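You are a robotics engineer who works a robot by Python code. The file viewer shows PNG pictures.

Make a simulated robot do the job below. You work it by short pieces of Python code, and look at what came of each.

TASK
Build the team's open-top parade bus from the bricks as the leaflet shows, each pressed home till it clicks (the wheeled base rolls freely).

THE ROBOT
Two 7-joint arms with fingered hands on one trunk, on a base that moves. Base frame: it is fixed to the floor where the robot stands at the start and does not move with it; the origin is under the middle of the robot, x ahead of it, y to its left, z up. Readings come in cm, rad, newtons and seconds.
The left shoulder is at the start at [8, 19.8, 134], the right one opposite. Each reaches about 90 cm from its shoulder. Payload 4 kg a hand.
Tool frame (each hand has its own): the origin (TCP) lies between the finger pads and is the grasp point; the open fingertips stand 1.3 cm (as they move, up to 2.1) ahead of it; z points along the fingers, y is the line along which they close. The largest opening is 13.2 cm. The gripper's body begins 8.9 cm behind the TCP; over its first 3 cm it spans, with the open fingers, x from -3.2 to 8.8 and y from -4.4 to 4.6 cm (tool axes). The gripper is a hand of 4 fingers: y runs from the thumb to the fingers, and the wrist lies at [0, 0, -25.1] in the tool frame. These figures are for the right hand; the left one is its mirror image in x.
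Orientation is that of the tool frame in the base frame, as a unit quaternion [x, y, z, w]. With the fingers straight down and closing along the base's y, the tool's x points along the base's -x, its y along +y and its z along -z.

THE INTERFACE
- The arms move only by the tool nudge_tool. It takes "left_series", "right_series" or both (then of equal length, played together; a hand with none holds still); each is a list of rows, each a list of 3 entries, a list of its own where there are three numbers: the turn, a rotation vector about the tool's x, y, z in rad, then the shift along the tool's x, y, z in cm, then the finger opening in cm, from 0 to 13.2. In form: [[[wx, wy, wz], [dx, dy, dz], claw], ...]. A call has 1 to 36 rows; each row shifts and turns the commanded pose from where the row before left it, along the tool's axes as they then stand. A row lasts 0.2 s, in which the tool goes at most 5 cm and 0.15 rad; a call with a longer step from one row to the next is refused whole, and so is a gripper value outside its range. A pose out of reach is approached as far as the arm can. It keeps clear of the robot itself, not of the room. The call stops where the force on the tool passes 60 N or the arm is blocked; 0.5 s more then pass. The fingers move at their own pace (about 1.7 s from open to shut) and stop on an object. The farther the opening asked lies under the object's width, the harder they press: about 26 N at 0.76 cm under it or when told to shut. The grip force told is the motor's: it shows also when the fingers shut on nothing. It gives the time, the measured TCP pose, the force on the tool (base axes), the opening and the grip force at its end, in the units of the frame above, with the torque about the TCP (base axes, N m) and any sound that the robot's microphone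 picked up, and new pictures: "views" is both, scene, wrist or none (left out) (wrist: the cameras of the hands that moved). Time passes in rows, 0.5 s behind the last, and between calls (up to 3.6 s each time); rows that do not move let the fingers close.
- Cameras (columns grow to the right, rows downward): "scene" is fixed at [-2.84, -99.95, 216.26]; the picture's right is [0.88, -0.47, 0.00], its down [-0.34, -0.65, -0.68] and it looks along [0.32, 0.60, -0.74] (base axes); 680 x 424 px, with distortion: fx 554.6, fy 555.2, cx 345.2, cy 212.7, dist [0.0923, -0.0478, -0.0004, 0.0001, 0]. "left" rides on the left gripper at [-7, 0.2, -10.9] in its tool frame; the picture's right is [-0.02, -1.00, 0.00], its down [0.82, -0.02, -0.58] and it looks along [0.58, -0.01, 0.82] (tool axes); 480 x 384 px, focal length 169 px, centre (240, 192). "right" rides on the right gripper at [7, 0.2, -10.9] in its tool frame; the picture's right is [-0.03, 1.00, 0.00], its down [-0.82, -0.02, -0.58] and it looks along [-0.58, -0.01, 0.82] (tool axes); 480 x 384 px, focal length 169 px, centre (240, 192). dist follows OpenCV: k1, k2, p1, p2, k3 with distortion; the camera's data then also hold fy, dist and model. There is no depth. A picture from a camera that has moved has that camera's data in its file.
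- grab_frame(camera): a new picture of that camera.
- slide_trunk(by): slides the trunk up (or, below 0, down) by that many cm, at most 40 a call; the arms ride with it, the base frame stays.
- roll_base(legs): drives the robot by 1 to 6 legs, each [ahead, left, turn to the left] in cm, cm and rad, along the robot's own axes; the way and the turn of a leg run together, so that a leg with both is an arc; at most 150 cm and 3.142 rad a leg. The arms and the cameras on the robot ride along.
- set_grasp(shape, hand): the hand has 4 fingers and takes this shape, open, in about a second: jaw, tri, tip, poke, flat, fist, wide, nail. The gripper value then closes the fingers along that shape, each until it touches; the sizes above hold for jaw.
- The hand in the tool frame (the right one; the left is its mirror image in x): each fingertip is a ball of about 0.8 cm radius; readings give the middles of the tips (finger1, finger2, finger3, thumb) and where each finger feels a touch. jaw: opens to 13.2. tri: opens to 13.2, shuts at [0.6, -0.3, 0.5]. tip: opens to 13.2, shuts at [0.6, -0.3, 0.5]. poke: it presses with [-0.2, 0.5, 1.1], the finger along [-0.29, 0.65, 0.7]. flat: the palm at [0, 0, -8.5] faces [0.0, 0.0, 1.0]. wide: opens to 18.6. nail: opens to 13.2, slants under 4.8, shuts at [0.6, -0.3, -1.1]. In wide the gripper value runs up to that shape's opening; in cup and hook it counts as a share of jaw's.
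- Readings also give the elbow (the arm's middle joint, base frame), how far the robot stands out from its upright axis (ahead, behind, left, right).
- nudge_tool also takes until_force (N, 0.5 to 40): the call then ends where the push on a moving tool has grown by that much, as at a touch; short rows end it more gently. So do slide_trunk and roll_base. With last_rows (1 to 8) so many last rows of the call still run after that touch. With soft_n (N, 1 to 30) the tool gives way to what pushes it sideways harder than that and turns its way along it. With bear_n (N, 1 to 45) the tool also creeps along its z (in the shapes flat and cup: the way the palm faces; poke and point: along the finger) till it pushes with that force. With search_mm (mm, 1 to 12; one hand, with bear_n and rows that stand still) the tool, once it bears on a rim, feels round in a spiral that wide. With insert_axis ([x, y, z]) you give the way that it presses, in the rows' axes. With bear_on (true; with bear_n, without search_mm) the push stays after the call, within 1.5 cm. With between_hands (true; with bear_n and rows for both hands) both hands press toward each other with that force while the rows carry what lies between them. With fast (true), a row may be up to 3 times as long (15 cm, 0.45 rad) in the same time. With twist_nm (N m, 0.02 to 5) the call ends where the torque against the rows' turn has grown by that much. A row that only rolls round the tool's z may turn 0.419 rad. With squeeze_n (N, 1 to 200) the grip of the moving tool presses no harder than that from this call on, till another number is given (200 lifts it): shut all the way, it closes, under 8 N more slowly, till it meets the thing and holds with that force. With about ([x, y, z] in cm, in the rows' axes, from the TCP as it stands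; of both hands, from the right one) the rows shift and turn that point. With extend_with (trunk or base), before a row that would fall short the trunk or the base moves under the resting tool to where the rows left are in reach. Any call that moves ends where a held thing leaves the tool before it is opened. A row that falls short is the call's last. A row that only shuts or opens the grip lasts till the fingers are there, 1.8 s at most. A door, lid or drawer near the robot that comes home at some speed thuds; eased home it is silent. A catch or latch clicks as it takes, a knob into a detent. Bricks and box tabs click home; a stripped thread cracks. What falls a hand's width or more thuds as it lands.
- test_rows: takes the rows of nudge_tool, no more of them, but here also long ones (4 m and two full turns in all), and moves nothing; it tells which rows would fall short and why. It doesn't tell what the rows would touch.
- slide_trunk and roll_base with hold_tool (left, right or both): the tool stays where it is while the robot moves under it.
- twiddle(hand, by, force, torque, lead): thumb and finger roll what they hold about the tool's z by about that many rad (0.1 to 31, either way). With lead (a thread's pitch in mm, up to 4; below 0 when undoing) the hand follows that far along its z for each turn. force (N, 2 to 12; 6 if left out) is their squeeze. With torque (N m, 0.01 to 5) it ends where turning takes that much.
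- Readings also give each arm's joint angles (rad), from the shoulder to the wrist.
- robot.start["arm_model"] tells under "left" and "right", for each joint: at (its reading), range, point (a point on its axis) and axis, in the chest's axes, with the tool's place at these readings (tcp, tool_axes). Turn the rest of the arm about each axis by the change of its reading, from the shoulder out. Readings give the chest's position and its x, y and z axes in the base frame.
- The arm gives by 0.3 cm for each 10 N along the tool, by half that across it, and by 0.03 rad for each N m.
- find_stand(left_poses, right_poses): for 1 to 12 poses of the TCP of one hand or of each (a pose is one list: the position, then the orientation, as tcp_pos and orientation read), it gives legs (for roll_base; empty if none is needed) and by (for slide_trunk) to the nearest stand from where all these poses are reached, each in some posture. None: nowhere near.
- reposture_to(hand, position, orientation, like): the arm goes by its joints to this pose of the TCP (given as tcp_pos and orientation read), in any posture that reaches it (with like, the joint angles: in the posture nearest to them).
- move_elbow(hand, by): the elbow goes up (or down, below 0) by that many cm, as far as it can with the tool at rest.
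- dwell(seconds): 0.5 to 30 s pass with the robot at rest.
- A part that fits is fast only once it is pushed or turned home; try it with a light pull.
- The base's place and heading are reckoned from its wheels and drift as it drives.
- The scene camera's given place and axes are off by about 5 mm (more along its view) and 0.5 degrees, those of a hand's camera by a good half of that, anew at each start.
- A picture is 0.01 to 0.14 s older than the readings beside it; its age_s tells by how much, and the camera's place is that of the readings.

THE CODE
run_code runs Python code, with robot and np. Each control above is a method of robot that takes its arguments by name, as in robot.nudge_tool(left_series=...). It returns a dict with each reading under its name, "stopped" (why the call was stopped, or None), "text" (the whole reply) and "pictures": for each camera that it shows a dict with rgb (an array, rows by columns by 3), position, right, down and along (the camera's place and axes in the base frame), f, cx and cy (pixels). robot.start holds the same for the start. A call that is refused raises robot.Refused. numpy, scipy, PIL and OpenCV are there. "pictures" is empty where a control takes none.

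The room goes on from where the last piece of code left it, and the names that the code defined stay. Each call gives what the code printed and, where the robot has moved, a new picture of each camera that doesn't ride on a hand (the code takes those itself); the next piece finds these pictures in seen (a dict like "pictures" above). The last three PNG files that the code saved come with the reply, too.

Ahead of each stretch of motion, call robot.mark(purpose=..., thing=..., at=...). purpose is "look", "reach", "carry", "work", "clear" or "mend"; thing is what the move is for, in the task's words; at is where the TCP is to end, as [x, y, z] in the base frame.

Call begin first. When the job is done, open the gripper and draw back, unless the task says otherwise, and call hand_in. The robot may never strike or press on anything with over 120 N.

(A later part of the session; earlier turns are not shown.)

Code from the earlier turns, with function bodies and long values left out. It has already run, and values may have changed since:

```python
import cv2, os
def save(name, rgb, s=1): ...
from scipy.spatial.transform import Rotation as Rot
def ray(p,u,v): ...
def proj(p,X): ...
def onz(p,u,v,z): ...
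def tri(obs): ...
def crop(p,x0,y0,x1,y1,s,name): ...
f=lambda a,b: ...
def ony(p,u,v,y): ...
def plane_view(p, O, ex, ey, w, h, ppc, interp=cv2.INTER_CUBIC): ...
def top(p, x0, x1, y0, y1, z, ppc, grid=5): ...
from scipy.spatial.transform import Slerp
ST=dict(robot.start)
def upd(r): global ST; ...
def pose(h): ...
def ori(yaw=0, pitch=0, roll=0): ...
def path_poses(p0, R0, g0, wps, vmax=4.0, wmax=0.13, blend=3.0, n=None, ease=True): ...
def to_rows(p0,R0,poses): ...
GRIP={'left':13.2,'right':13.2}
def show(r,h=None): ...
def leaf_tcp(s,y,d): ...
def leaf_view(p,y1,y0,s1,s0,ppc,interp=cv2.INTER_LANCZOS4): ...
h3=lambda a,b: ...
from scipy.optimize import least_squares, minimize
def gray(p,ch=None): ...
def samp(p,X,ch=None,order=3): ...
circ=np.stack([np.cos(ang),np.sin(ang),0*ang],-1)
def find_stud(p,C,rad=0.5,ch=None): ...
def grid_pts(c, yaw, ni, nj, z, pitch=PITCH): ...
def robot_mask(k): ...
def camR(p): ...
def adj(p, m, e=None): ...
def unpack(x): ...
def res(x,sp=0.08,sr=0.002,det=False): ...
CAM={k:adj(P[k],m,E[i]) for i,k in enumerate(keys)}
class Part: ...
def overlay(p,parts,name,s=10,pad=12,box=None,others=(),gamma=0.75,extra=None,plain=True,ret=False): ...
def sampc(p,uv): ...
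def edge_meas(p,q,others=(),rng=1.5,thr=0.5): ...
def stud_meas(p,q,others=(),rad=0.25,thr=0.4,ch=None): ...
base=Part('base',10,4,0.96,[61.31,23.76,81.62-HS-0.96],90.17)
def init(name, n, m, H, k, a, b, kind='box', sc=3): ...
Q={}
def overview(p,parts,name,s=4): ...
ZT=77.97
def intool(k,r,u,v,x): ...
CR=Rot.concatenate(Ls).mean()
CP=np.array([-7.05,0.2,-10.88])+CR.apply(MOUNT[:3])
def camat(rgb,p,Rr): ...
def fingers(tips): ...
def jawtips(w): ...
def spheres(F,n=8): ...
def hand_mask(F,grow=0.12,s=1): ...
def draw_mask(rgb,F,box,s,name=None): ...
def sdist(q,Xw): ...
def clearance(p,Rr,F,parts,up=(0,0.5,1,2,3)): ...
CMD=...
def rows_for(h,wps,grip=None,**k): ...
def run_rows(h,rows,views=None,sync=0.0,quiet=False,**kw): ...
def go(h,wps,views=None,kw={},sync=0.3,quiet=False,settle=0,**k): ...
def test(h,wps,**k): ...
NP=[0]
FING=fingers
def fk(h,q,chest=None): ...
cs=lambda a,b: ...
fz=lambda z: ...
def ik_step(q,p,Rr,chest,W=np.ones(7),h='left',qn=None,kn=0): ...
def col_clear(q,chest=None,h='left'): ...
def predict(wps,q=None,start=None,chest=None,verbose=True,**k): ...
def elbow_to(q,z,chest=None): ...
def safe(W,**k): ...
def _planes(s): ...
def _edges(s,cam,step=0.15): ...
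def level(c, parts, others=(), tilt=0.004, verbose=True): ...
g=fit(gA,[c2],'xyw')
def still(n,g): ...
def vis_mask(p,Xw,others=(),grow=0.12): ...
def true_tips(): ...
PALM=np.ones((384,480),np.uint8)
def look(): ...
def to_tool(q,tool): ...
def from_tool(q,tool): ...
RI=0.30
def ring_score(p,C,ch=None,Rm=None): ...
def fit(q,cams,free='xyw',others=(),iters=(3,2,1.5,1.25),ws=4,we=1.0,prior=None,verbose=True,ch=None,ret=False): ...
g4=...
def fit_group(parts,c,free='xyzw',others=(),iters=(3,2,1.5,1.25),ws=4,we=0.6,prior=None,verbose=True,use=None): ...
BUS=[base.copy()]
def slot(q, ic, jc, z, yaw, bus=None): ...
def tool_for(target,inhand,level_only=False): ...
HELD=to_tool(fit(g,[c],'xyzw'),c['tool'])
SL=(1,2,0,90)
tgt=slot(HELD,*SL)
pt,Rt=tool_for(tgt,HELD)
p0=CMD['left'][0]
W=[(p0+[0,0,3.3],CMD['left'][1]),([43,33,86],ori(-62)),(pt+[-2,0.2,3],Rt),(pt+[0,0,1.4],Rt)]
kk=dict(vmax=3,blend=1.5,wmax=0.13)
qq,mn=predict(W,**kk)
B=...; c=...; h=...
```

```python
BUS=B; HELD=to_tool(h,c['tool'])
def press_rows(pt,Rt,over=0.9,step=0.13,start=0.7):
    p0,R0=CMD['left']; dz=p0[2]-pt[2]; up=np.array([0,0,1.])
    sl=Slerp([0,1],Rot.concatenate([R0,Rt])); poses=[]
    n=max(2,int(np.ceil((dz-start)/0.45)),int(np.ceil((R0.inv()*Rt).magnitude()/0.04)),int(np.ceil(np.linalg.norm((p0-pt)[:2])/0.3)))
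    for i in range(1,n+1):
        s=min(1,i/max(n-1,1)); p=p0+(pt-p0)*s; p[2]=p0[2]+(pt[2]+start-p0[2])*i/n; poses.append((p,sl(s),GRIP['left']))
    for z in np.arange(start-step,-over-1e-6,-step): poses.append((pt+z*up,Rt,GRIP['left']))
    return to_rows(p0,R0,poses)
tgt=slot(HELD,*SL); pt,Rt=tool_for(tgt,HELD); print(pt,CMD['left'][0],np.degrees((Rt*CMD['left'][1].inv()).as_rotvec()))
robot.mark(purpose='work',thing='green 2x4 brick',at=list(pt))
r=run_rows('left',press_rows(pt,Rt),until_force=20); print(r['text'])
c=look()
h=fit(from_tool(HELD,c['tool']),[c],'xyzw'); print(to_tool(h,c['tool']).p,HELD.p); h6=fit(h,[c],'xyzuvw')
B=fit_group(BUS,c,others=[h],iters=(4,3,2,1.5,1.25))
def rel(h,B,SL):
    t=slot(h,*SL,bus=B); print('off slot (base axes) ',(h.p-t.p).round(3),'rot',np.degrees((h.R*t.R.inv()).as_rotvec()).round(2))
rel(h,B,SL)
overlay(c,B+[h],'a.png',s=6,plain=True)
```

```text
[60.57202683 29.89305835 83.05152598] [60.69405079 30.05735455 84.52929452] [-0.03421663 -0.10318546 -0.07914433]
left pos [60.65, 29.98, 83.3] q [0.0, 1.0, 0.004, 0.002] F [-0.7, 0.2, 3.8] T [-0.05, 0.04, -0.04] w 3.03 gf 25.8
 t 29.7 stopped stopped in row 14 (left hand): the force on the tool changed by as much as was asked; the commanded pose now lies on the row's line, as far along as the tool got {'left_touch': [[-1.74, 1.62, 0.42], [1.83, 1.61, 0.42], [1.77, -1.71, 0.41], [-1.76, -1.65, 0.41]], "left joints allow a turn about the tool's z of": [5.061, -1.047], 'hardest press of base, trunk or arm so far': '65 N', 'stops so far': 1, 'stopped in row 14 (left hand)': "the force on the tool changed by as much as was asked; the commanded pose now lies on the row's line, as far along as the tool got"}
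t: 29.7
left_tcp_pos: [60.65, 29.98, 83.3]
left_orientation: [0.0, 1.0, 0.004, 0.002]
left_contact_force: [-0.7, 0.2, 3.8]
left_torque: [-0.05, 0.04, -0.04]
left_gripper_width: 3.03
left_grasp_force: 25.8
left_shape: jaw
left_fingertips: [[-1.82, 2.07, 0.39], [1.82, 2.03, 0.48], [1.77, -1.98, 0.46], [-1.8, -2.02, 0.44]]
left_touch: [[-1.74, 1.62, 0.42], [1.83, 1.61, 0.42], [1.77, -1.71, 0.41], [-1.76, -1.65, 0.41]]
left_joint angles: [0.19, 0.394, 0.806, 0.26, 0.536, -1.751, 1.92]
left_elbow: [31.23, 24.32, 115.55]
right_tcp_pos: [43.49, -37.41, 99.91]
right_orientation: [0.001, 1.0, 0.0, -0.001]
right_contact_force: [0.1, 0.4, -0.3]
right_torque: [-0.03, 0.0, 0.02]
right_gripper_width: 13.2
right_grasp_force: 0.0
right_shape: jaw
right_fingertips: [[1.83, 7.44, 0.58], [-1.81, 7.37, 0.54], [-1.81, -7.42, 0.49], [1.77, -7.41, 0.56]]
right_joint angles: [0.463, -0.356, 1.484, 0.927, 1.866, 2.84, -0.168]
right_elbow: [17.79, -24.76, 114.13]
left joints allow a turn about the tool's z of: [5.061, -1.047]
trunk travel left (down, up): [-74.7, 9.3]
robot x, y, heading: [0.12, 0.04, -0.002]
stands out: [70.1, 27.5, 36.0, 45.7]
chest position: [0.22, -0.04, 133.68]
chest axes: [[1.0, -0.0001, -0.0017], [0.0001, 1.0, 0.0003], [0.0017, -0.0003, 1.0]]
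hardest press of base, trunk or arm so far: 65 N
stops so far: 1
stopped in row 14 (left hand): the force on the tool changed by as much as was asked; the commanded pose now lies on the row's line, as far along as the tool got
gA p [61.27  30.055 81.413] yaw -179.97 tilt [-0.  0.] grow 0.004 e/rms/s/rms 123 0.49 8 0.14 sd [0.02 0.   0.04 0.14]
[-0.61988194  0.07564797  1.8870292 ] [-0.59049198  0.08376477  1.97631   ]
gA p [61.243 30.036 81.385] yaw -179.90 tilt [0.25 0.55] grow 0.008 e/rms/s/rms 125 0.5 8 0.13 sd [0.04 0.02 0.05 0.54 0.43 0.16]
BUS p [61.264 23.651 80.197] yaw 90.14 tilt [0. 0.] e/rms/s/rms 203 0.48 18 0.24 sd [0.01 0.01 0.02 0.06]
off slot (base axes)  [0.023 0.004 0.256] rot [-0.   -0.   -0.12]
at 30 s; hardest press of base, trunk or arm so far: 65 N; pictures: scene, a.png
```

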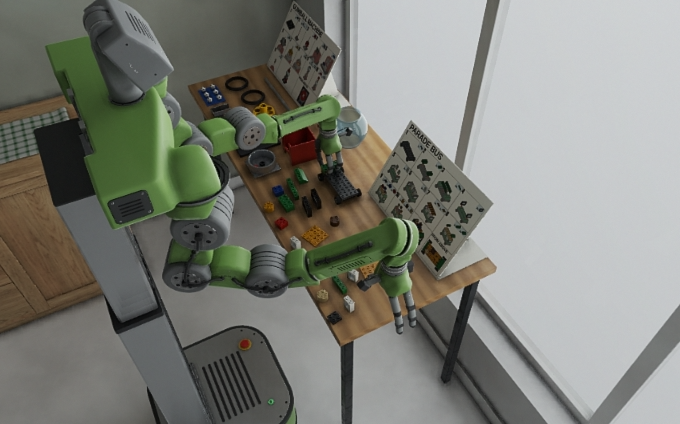

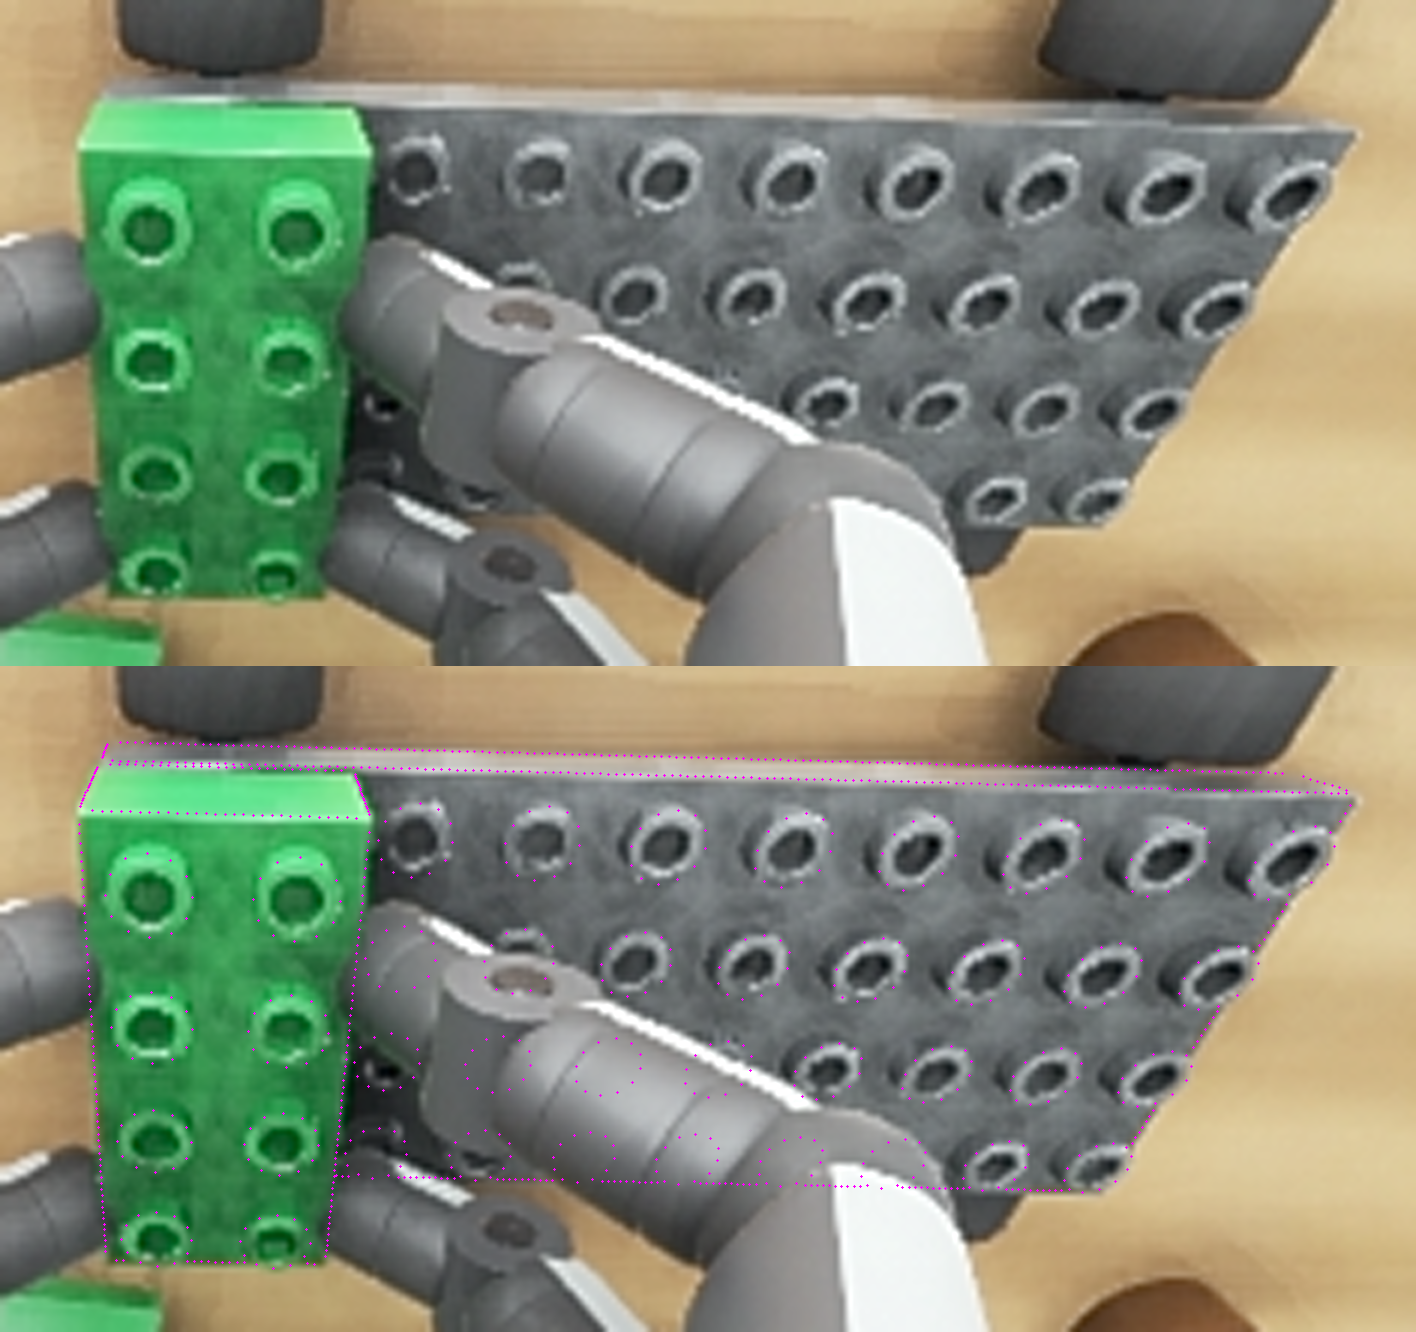

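```python
rows=[[[0,0,0],[0,0,0.25],2.2]]*3+[[[0,0,0],[0,0,0.12],2.2]]*10
r=run_rows('left',rows,until_force=34)
c=look()
h=fit(from_tool(to_tool(h,CAM['c%d'%(NP[0]-1)]['tool']),c['tool']),[c],'xyzw',iters=(4,3,2,1.5,1.25)); print(to_tool(h,c['tool']).p,HELD.p); h6=fit(h,[c],'xyzuvw')
B=fit_group(B,c,others=[h],iters=(4,3,2,1.5,1.25))
rel(h,B,SL)
overlay(c,B+[h],'a.png',s=6,plain=True)
```

```text
left pos [60.66, 29.79, 82.99] q [0.003, 1.0, 0.002, 0.005] F [-8.6, -0.9, 29.7] T [-0.02, 0.06, 0.0] w 3.09 gf 26.2
 t 32.8 stopped None {'left_touch': [[-1.79, 1.57, 0.5], [1.8, 1.6, 0.4], [1.71, -1.57, 0.43], [-1.77, -1.43, 0.38]], "left joints allow a turn about the tool's z of": [4.887, -1.047], 'heard': 'click', 'hardest press of base, trunk or arm so far': '65 N', 'stops so far': 1}
gA p [61.217 30.06  79.563] yaw -179.81 tilt [-0.  0.] grow 0.002 e/rms/s/rms 138 0.39 8 0.21 sd [0.02 0.01 0.04 0.15]
[-0.56672818  0.08030623  1.78671399] [-0.59049198  0.08376477  1.97631   ]
gA p [61.204 30.043 79.552] yaw -179.75 tilt [0.37 0.48] grow 0.004 e/rms/s/rms 139 0.42 8 0.16 sd [0.03 0.02 0.04 0.51 0.49 0.14]
BUS p [61.443 24.285 80.541] yaw 89.75 tilt [0. 0.] e/rms/s/rms 176 0.37 8 0.4 sd [0.03 0.02 0.09 0.1 ]
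off slot (base axes)  [-0.254 -0.625 -1.938] rot [-0.   -0.    0.44]
at 33 s; hardest press of base, trunk or arm so far: 65 N; pictures: scene, a.png
```

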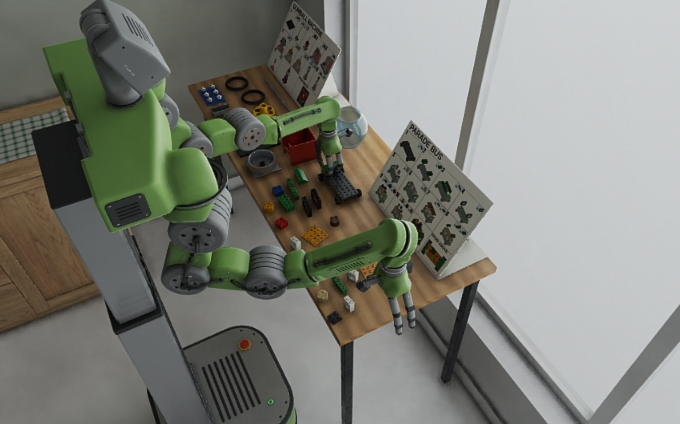

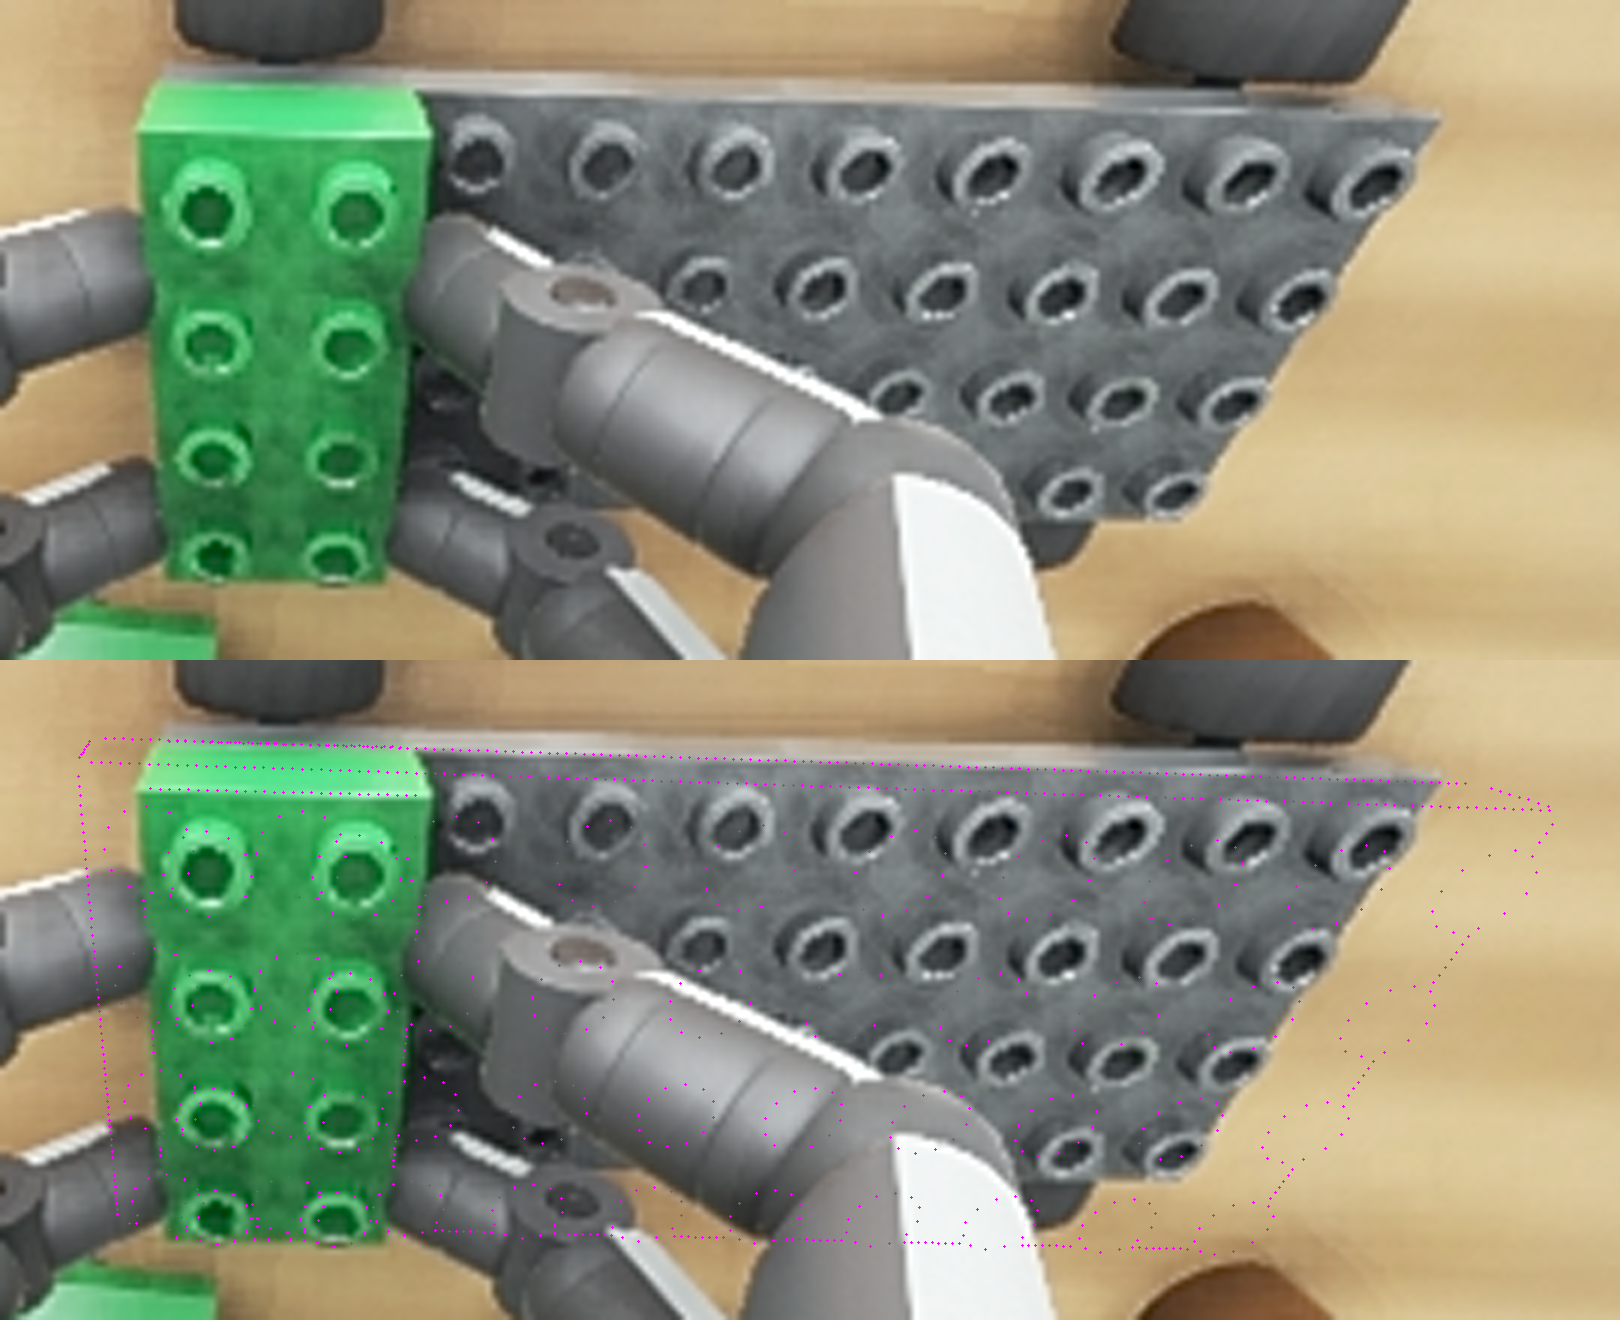

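```python
def look(measured=False):
    tool=CMD['left'] if not measured else (pose('left')[0],Rot.concatenate([pose('left')[1],CMD['left'][1]]).mean())
    r=robot.grab_frame(camera='left'); c=camat(r['pictures']['left']['rgb'],*tool)
    c['tips']=np.array(ST['left_fingertips'],float); C,rr=spheres(FING(c['tips'])); c['sph']=(CR.inv().apply(C-CP),rr); c['mask']=PALM; c['tool']=tool; c['given']=r['pictures']['left']
    NP[0]+=1; CAM['c%d'%NP[0]]=c; return c
def grab_group(parts,c,others=(),rad=0.6,dz=(0,),free='xyzw',**k):
    # coarse search on the studs' ring score, then the fine fit
    Sw=[]
    for q in parts:
        s_=q.W(q.studs()); ok=vis_mask(c,s_,[o for o in parts if o is not q]+list(others),0.05); Sw.append(s_[ok])
    Sw=np.concatenate(Sw); d=np.arange(-rad,rad+.01,0.1); G=np.stack(np.meshgrid(d,d,dz,indexing='ij'),-1).reshape(-1,3)
    sc=ring_score(c,Sw[None]+G[:,None]).mean(1) if len(Sw) else -np.linalg.norm(G,axis=1); o=G[sc.argmax()]
    ps=[q.copy() for q in parts]
    for q in ps: q.p=q.p+o
    return fit_group(ps,c,free,others,**k)
c=look(True)
h=fit(from_tool(to_tool(h,CAM['c%d'%(NP[0]-1)]['tool']),c['tool']),[c],'xyzw')
B=grab_group(BUS,c,others=[h]); B6=fit_group(B,c,'xyzuvw',others=[h]); rel(h,B,SL)
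c1=CAM['c1']; 
for k in ['kA','kB','gB','brown','p4','wA','l6B']: 
    q=fit(Q[k],[c1],'xyw',iters=(5,4,3,2,1.5)); 
    if k=='kB': kB=q
    if k=='kA': kA=q
overlay(c1,[kA,kB],'a.png',s=9)
```

```text
gA p [61.225 29.873 81.195] yaw -179.96 tilt [-0.29 -0.11] grow 0.008 e/rms/s/rms 116 0.35 8 0.23 sd [0.02 0.01 0.04 0.15]
BUS p [61.234 23.448 80.241] yaw 90.22 tilt [0. 0.] e/rms/s/rms 196 0.47 15 0.19 sd [0.01 0.01 0.01 0.06]
BUS p [61.214 23.41  80.176] yaw 90.28 tilt [0.06 0.41] e/rms/s/rms 197 0.47 15 0.17 sd [0.02 0.03 0.05 0.26 0.4  0.1 ]
off slot (base axes)  [ 0.016  0.025 -0.007] rot [ 0.11 -0.29 -0.18]
kA p [50.853 20.822 77.97 ] yaw 84.29 tilt [0. 0.] grow 0.015 e/rms/s/rms 136 0.44 2 0.08 sd [0.01 0.02 0.34]
kB p [46.525 18.938 77.97 ] yaw 81.90 tilt [0. 0.] grow -0.024 e/rms/s/rms 102 0.16 4 0.14 sd [0.01 0.01 0.28]
gB p [41.358 24.524 77.97 ] yaw 92.34 tilt [0. 0.] grow -0.007 e/rms/s/rms 183 0.4 7 0.16 sd [0.01 0.02 0.33]
brown p [52.14  9.42 77.97] yaw 75.87 tilt [0. 0.] grow -0.014 e/rms/s/rms 84 0.32 4 0.06 sd [0.01 0.01 0.43]
p4 p [43.928  7.419 77.97 ] yaw 108.48 tilt [0. 0.] grow 0.010 e/rms/s/rms 240 0.52 16 0.14 sd [0.01 0.   0.12]
wA p [36.533  6.108 77.97 ] yaw 106.88 tilt [0. 0.] grow 0.012 e/rms/s/rms 135 0.22 2 0.12 sd [0.01 0.01 0.55]
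l6B p [40.102 -3.607 77.97 ] yaw 68.22 tilt [0. 0.] grow 0.004 e/rms/s/rms 117 0.43 1 0.09 sd [0.02 0.02 0.28]
at 33 s; hardest press of base, trunk or arm so far: 65 N; pictures: a.png
```

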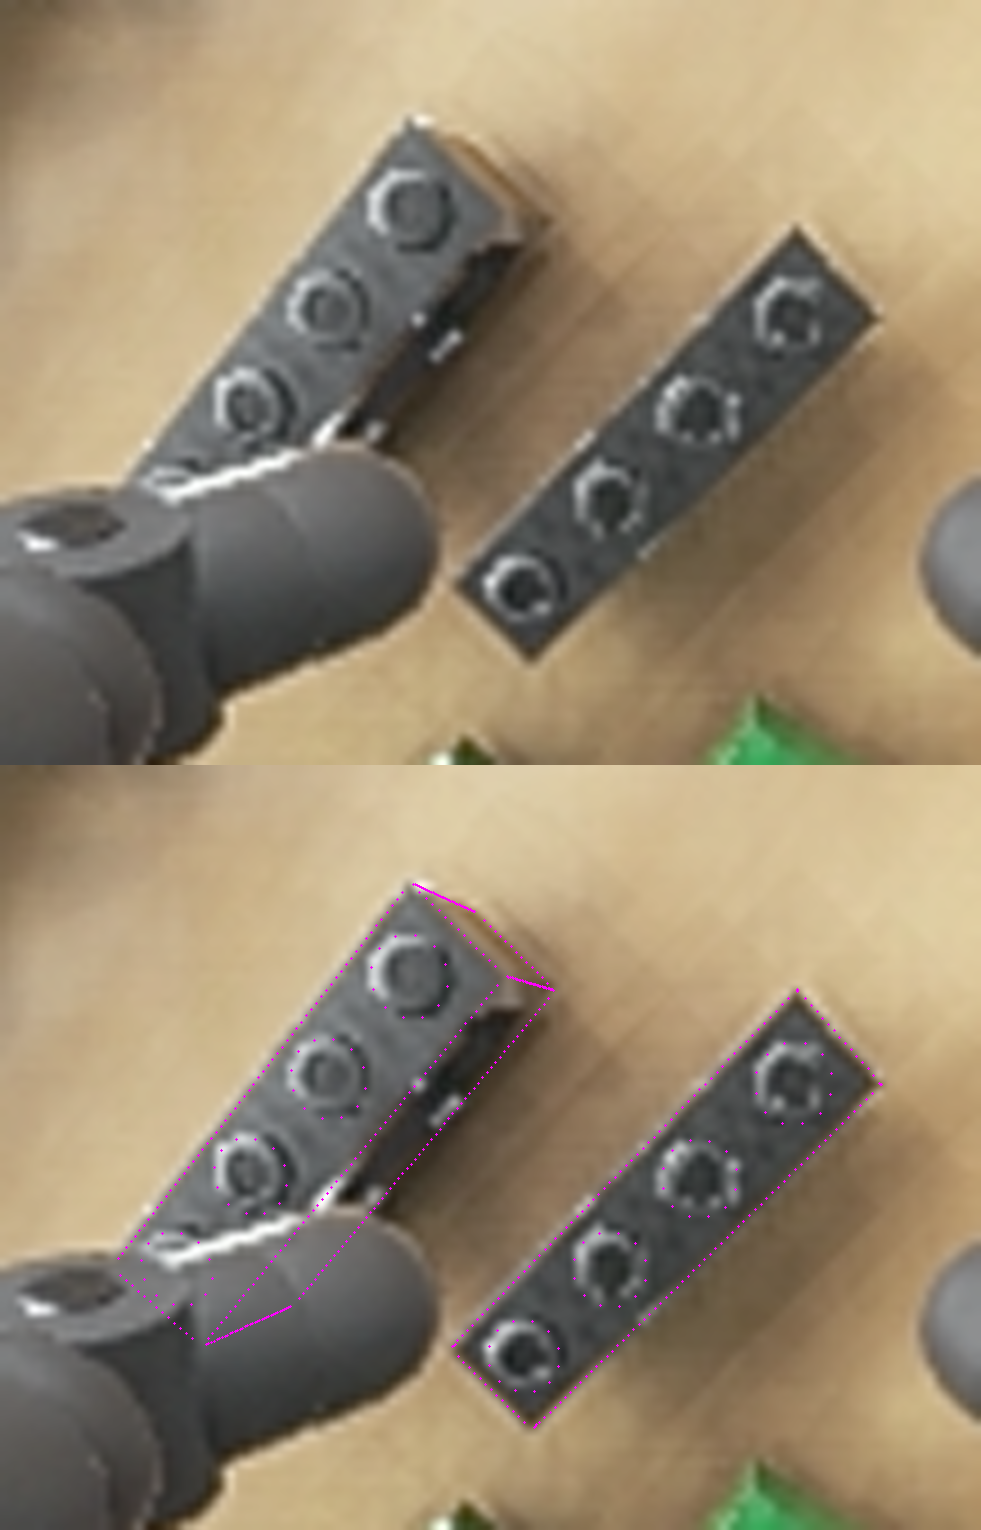

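```python
BUS=B+[slot(h,*SL,bus=B)]
for k in Q: Q[k].p[1]-=0.2 if k not in('wD','kp') else 0
Q['kA']=kA;Q['kB']=kB
c2=adj(CAM['c2'],np.zeros(6),np.r_[0,0,-0.093,0.0078,0,0])
for k in ['gB','blue','l6A','slope','oran']: Q[k]=fit(Q[k],[c2],'xyw',verbose=False)
DONE={'gA'}
def loose(): return [q for k,q in Q.items() if k not in DONE]
def release_rows(g):
    d=pose('left')[0][2]-CMD['left'][0][2]-0.05; rows=[]
    if d>0.15: rows=[[[0,0,0],[float(x) for x in CMD['left'][1].inv().apply([0,0,d/2])],GRIP['left']]]*2
    return rows+still(1,g)
def with_release(g,W,**k):
    # unload, open, then the path W (relative entries are resolved from the unloaded pose)
    rr=release_rows(g); keep=CMD['left'],GRIP['left']; p,Rr=CMD['left']
    for w,d,_ in rr: p=p+Rr.apply(d)
    CMD['left']=(p,Rr); GRIP['left']=g
    try:
        Wp=W(p,Rr); kk={a:b for a,b in k.items() if a in('vmax','wmax','blend','n')}; q,mn=predict(Wp,**kk); rows=rr+rows_for('left',Wp,**k)
    finally: CMD['left'],GRIP['left']=keep
    return rows,mn
def ok_rows(rows):
    t=robot.test_rows(left_series=rows[:36])['text']; print(len(rows),t.split('\n')[0][:500]); return t.startswith('every row') and len(rows)<=36
q=Q['gB']; Rg=ori(q.yaw-180)
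for off,oy in [(0.5,0.1),(0.7,0.12),(0.3,0.12)]:
    print(off,clearance(q.W([off,oy,1.55+0.5]),Rg,fingers(jawtips(3.7)),loose()))
hov=q.W([0.5,0.1,7.0])
rows,mn=with_release(3.7,lambda p,Rr:[(p+[0,0,3.6],Rr),(hov+[2,0.5,1.2],ori(q.yaw-175)),(hov,Rg)],vmax=3.2,blend=2)
if ok_rows(rows) and mn>1.2:
    robot.mark(purpose='clear',thing='green 2x4 brick',at=list(pose('left')[0]+[0,0,3.6]))
    run_rows('left',rows[:6],quiet=True) if False else None
    robot.mark(purpose='reach',thing='second green 2x4 brick',at=list(q.p+[0,0,2.05]))
    r=run_rows('left',rows,sync=0.3); print(r['left_joint angles'],col_clear(np.array(r['left_joint angles'])))
    c=look()
    lv=level(c,[Q[k] for k in ['gB','l6A','kA','kB','oran','p4']],others=loose())
    c2=adj(c,np.zeros(6),np.r_[0,0,lv,0])
    for k in ['gB','l6A','kA','kB','oran','red','blue']: Q[k]=fit(Q[k],[c2],'xyw',iters=(4,3,2,1.5))
    save('l.png',c['rgb'],2); overlay(c2,[Q[k] for k in ['gB','l6A','kA','kB','oran','red']],'a.png',s=5,plain=False)
```

```text
0.5 {'l6A': -0.07, 'gB': 0.15, 'oran': 0.29, 'kB': 0.6}
0.7 {'l6A': -0.03, 'gB': 0.13, 'oran': 0.29, 'kB': 0.79}
0.3 {'l6A': -0.09, 'gB': 0.13, 'oran': 0.22, 'kB': 0.42}
q [ 0.17 -0.65  1.35  0.99  0.72 -2.1   0.6 ] min column clearance 1.3 err 0.000 max dq 0.12
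18 every row is in reach
 read-cmd [-0.08 -0.26 -0.08] [-0.16 -0.17 -0.01]
left pos [41.2, 24.87, 84.89] q [0.689, 0.725, 0.0, 0.002] F [-0.7, 0.4, -0.4] T [0.0, -0.01, -0.02] w 3.71 gf 0.2
 t 37.3 stopped None {"left joints allow a turn about the tool's z of": [3.84, -0.698], 'hardest press of base, trunk or arm so far': '65 N', 'stops so far': 1}
[0.157, -0.677, 1.347, 1.042, 0.73, -2.115, 0.621] 0.8470681218080887
level dz -0.016 tilt [-0.0011 -0.0014] sd [0.0388 0.0035 0.0036] studs 16 rms 0.09
gB p [41.474 24.673 77.97 ] yaw 93.14 tilt [0. 0.] grow -0.008 e/rms/s/rms 152 0.28 8 0.3 sd [0.01 0.01 0.24]
l6A p [46.245 29.371 77.97 ] yaw 78.87 tilt [0. 0.] grow -0.037 e/rms/s/rms 47 0.59 0 0 sd [0.22 1.1  0.8 ]
kA p [51.084 20.98  77.97 ] yaw 83.69 tilt [0. 0.] grow 0.018 e/rms/s/rms 179 0.31 4 0.11 sd [0.01 0.01 0.16]
kB p [46.701 19.109 77.97 ] yaw 81.59 tilt [0. 0.] grow 0.011 e/rms/s/rms 164 0.34 4 0.23 sd [0.01 0.01 0.16]
oran p [35.471 25.709 77.97 ] yaw 10.38 tilt [0. 0.] grow 0.002 e/rms/s/rms 36 0.45 0 0 sd [4.0000e-02 4.0000e-02 5.2585e+02]
red p [35.843 16.986 77.97 ] yaw 15.22 tilt [0. 0.] grow 0.012 e/rms/s/rms 93 0.53 2 0.16 sd [0.02 0.01 0.59]
blue p [41.411 31.474 77.97 ] yaw 88.76 tilt [0. 0.] grow -0.009 e/rms/s/rms 104 0.25 4 0.15 sd [0.01 0.01 0.55]
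at 37 s; hardest press of base, trunk or arm so far: 65 N; pictures: scene, l.png, a.png
```

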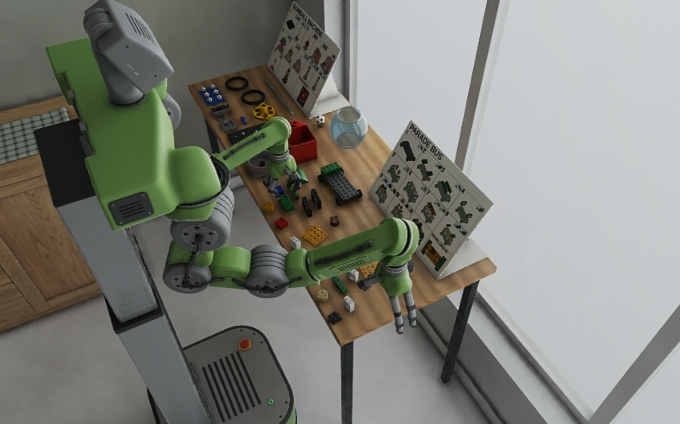

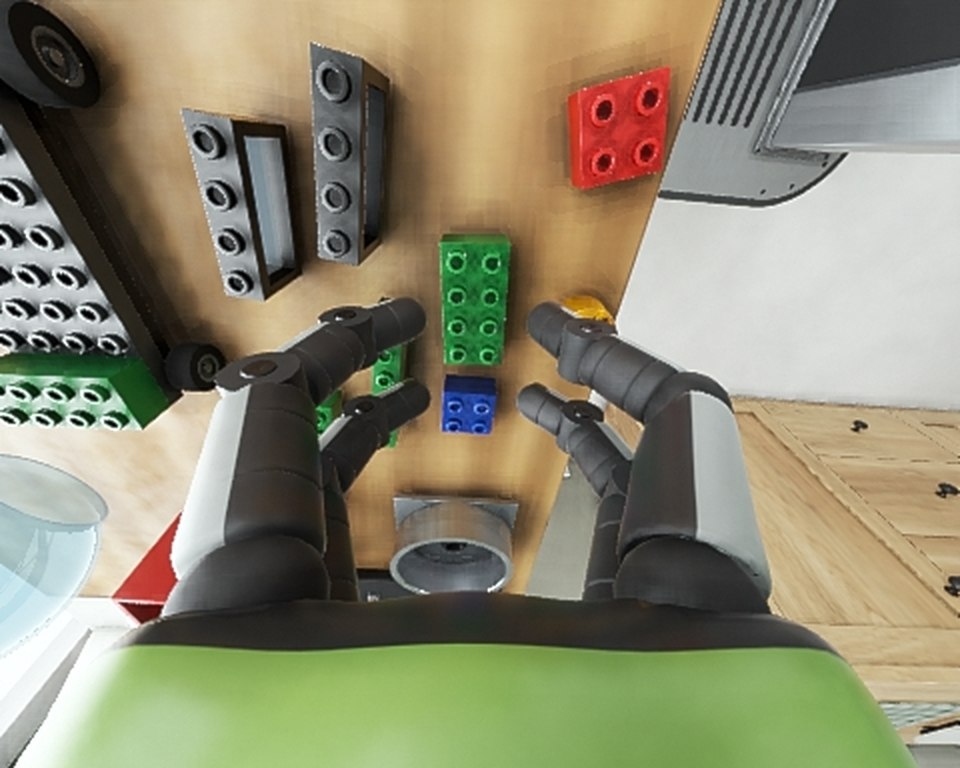

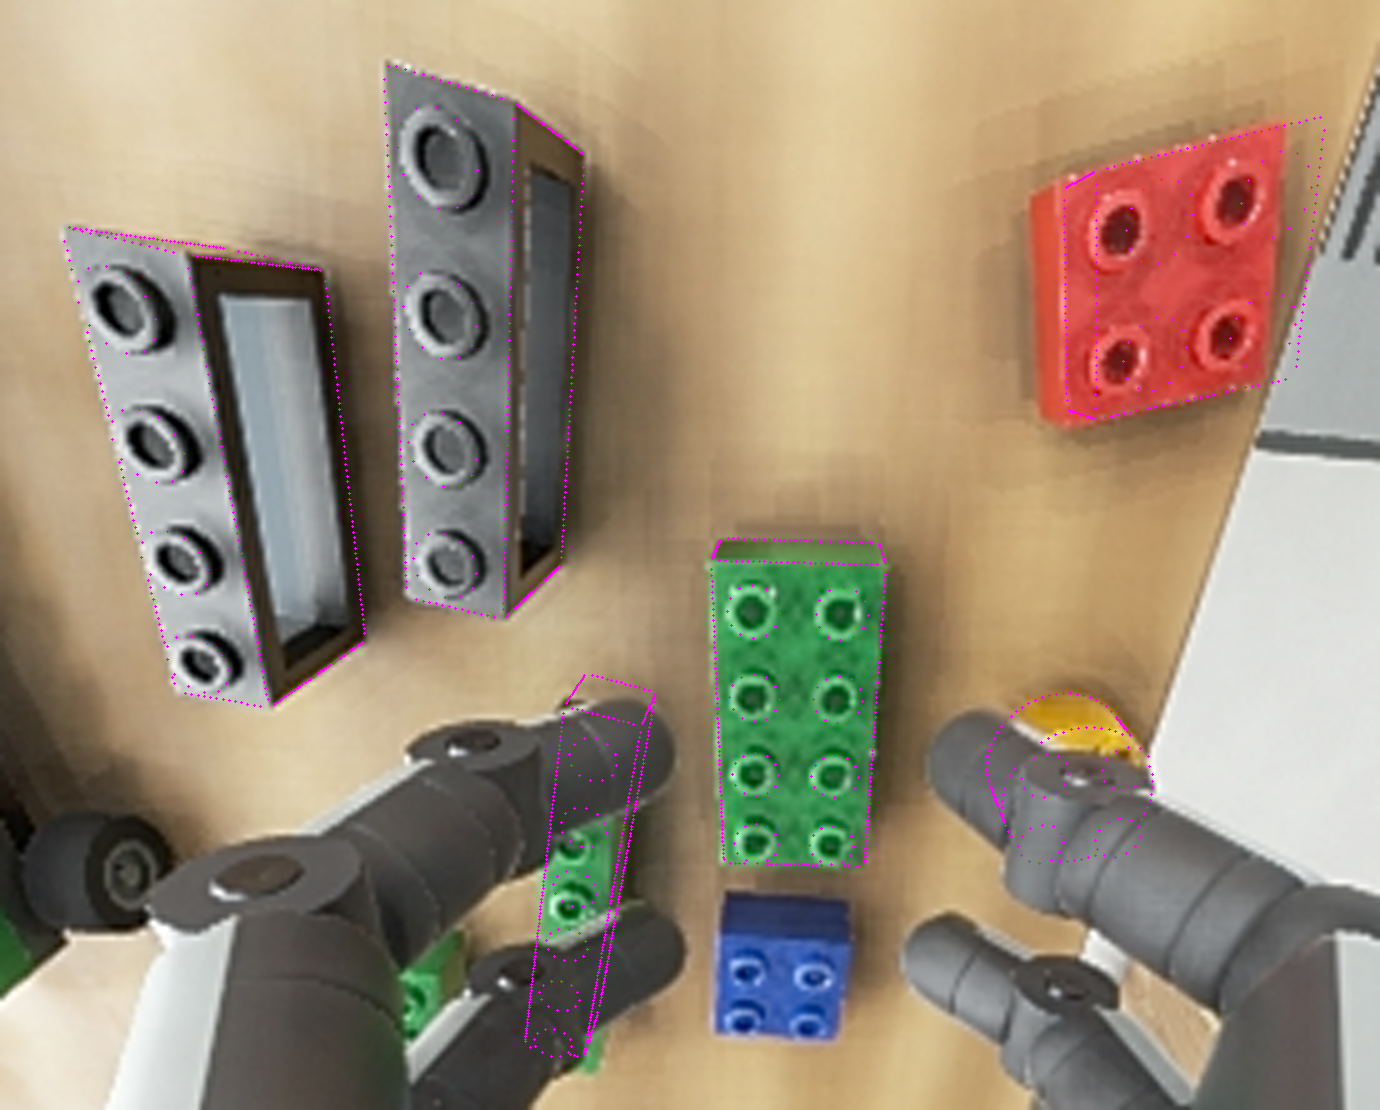

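```python
cc2=adj(CAM['c2'],np.zeros(6),np.r_[0,0,-0.093,0.0078,0,0])
Q['l6A']=fit(Part('l6A',6,1,1.92,[46.21,29.85,ZT],83.4),[cc2],'xyw'); Q['l6A'].p+=[0.08,0.04,0]
Q['oran']=Part('oran',2,2,1.92,[35.5,25.68,ZT],15,'round')
def coarse(q,c,others=(),rad=0.6,yr=8,dz=(0,)):
    best=(-9,q); d=np.arange(-rad,rad+.01,0.1); G=np.stack(np.meshgrid(d,d,dz,indexing='ij'),-1).reshape(-1,3)
    for y in np.arange(-yr,yr+.1,2):
        r=q.copy(); r.R=Rot.from_euler('z',y,degrees=True)*q.R; s_=r.W(r.studs()); s_=s_[vis_mask(c,s_,others,0.05)]
        if len(s_)==0: continue
        sc=ring_score(c,s_[None]+G[:,None]).mean(1)
        if sc.max()>best[0]: r.p=r.p+G[sc.argmax()]; best=(sc.max(),r)
    return best[1]
Q['red']=fit(coarse(Q['red'],c2),[c2],'xyw')
def descend_grip(tp,Rg,close,force=8,vmax=1.3):
    p0=CMD['left'][0]; mid=tp+[0,0,max((p0[2]-tp[2])*0.55,0.5)]
    r=go('left',[(mid,Rg),(tp,Rg)],vmax=vmax,sync=0,kw=dict(until_force=force),quiet=True)
    if r['stopped']: show(r,'left'); return False
    r=run_rows('left',still(1,close),quiet=True); brief(r); return True
def brief(r):
    print('pos',r['left_tcp_pos'],'cmd',CMD['left'][0].round(2),'F',r['left_contact_force'],'T',r['left_torque'],'w',r['left_gripper_width'],'gf',r['left_grasp_force'],'heard',r.get('heard'),'stop',(r['stopped'] or '')[:70],'col %.1f'%col_clear(np.array(r['left_joint angles'])),[k for k in r if 'leant' in k or 'short' in k or 'left the' in k])
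    if r.get('left_touch'): print('   touch',r['left_touch'])
def measure(SL,name='a.png',free='xyzw',s=6,dz=(0,),hprior=None,measured=False,plain=False,rad=0.6,use=None):
    global BUS,HELD,c,h
    c=look(measured)
    h=fit(from_tool(HELD,c['tool']),[c],free,prior=hprior); old=HELD; HELD=to_tool(h,c['tool']); print('   in hand',HELD.p.round(2),'moved',(HELD.p-old.p).round(2))
    BUS=grab_group(BUS,c,others=[h],dz=dz,rad=rad,use=use); rel(h,BUS,SL)
    overlay(c,BUS+[h],name,s=s,plain=plain)
q=Q['gB']; Rg=ori(q.yaw-180); tp=q.W([0.6,0.1,1.55+0.5])-[0,0,lv[0]]
print(clearance(tp,Rg,fingers(ST['left_fingertips']),loose()))
if descend_grip(tp,Rg,2.2):
    c=look(); h=fit(q,[c],'xyzw'); HELD=to_tool(h,c['tool']); print(HELD.p); DONE.add('gB')
    SL=(9,2,0,90); pt,Rt=tool_for(slot(HELD,*SL),HELD); p0=CMD['left'][0]
    W=[(p0+[0,0,5.2],CMD['left'][1]),([50,21,87.3],ori(-50)),(pt+[-1.5,0.3,3.2],Rt),(pt+[0,0,1.3],Rt)]
    kk=dict(vmax=3,blend=1.2); qq,mn=predict(W,**kk)
    if test('left',W,**kk) and mn>0.5:
        robot.mark(purpose='carry',thing='second green 2x4 brick',at=list(pt))
        r=go('left',W,**kk,settle=1,quiet=True); brief(r)
        measure(SL)
```

```text
l6A p [46.217 29.868 77.97 ] yaw 83.28 tilt [0. 0.] grow 0.013 e/rms/s/rms 189 0.25 6 0.17 sd [0.   0.01 0.08]
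red p [36.347 17.112 77.97 ] yaw 16.43 tilt [0. 0.] grow 0.003 e/rms/s/rms 114 0.4 4 0.07 sd [0.01 0.01 0.4 ]
{'l6A': -0.07, 'gB': 0.14, 'oran': 0.39, 'kB': 0.6}
pos [41.33, 25.22, 79.94] cmd [41.34 25.27 80.04] F [-0.7, 0.0, 0.9] T [0.02, 0.02, -0.01] w 2.75 gf 18.8 heard None stop  col 1.8 []
   touch [[-1.78, 1.63, 0.55], [1.77, 1.6, 0.47], [1.78, -1.67, 0.49], [-1.84, -1.59, 0.53]]
gB p [41.479 24.525 78.097] yaw 93.23 tilt [0. 0.] grow 0.027 e/rms/s/rms 116 0.35 8 0.22 sd [0.01 0.03 0.05 0.17]
[-0.74783158  0.09710865  1.93894598]
q [-0.05  0.33  0.91  0.26  0.57 -1.81  2.19] min column clearance 1.3 err 0.000 max dq 0.15
16 rows: every row is in reach
left fingertips at the last pose, as now bent (base frame): [[62.3, 19.0, 83.9], [58.7, 19.0, 83.9], [58.7, 14.8, 83.9], [62.3, 14.9, 83.9]]
pos [60.46, 16.73, 84.36] cmd [60.5  16.88 84.42] F [-0.2, -0.4, 0.2] T [0.01, 0.02, 0.0] w 2.76 gf 19.3 heard None stop  col 15.3 []
   touch [[-1.84, 1.62, 0.54], [1.78, 1.63, 0.51], [1.79, -1.57, 0.46], [-1.79, -1.59, 0.5]]
gB p [61.261 16.974 82.475] yaw -179.61 tilt [ 0.   -0.03] grow 0.009 e/rms/s/rms 118 0.36 8 0.23 sd [0.02 0.   0.04 0.13]
   in hand [-0.77  0.09  1.94] moved [-0.02 -0.01  0.  ]
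BUS p [61.12  23.18  80.216] yaw 91.52 tilt [0. 0.] e/rms/s/rms 279 0.57 18 0.18 sd [0.01 0.01 0.02 0.06]
off slot (base axes)  [-0.028  0.192  1.299] rot [ 0.03  0.   -1.12]
at 45 s; hardest press of base, trunk or arm so far: 65 N; pictures: scene, a.png
```

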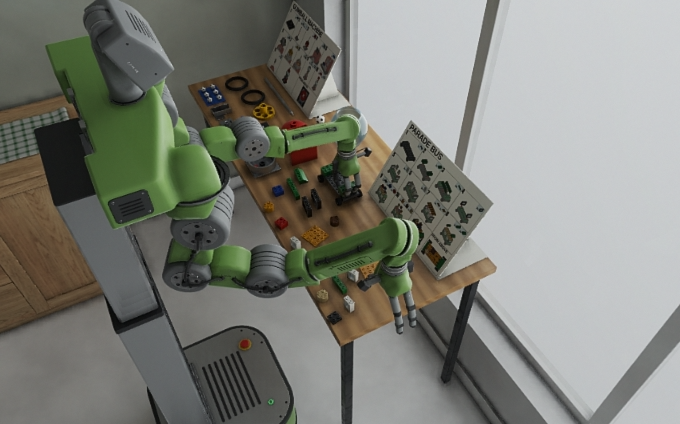

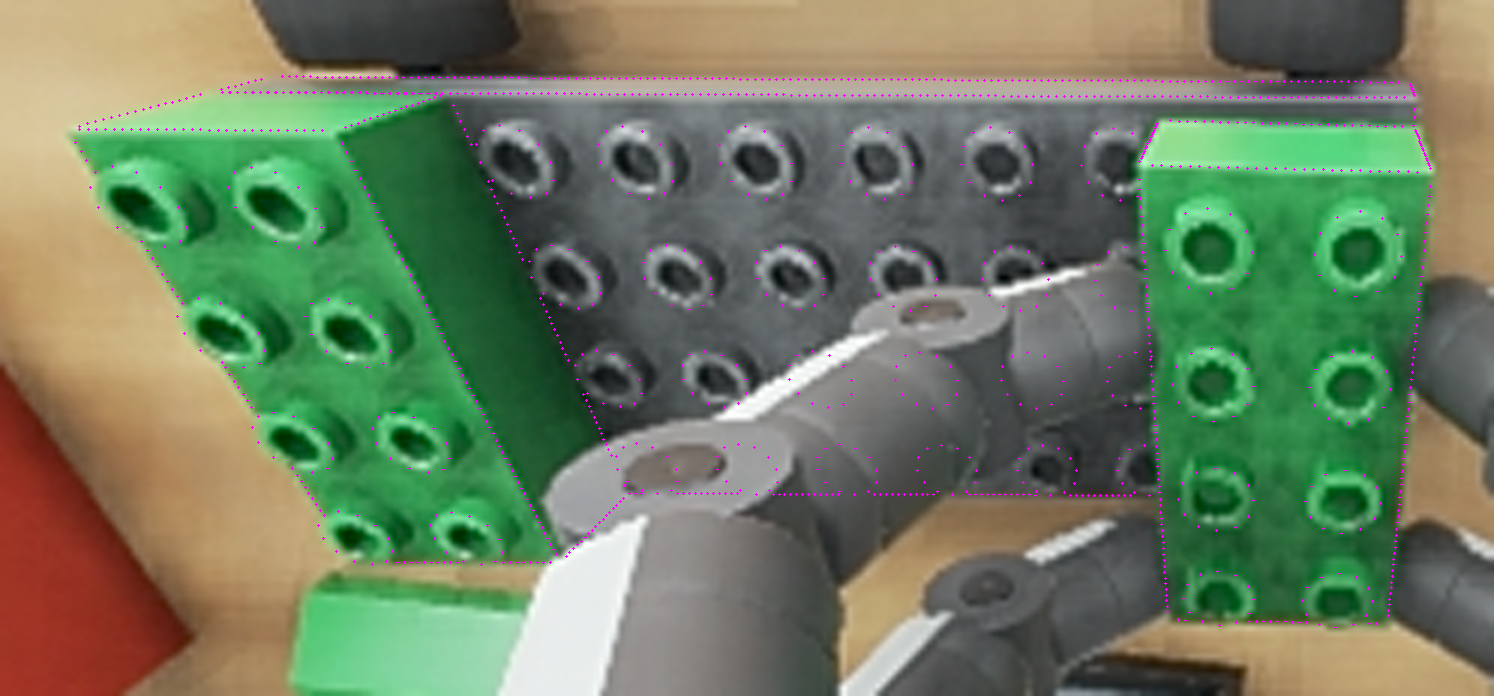

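```python
def press(SL,force=32,over=1.7,step=0.15,grip=None,start=0.7,thing='',adj_=(0,0,0)):
    global pt,Rt
    tgt=slot(HELD,*SL); pt,Rt=tool_for(tgt,HELD); pt=pt+np.array(adj_)
    if grip is not None: GRIP['left']=grip
    robot.mark(purpose='work',thing=thing,at=list(pt))
    rows=press_rows(pt,Rt,over,step,start)
    r=run_rows('left',rows,until_force=force,quiet=True); print('seat z %.2f'%pt[2],len(rows),'rows'); brief(r); return r
r=press(SL,force=32,grip=1.6,thing='second green 2x4 brick')
measure(SL,measured=True)
```

```text
seat z 83.12 18 rows
pos [60.58, 16.53, 82.84] cmd [60.52 16.68 81.42] F [-10.1, -0.8, 27.6] T [-0.07, 0.04, -0.02] w 2.86 gf 26.0 heard click stop  col 16.1 []
   touch [[-1.73, 1.57, 0.42], [1.82, 1.65, 0.41], [1.81, -1.54, 0.41], [-1.85, -1.56, 0.38]]
gB p [61.321 16.604 81.074] yaw -178.58 tilt [-0.29 -0.06] grow 0.009 e/rms/s/rms 115 0.4 8 0.31 sd [0.02 0.   0.04 0.14]
   in hand [-0.73  0.06  1.77] moved [ 0.03 -0.03 -0.17]
BUS p [61.144 23.014 80.14 ] yaw 91.46 tilt [0. 0.] e/rms/s/rms 262 0.48 18 0.22 sd [0.01 0.01 0.01 0.06]
off slot (base axes)  [ 0.015 -0.012 -0.026] rot [ 0.06 -0.29 -0.04]
at 49 s; hardest press of base, trunk or arm so far: 65 N; pictures: scene, a.png
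```

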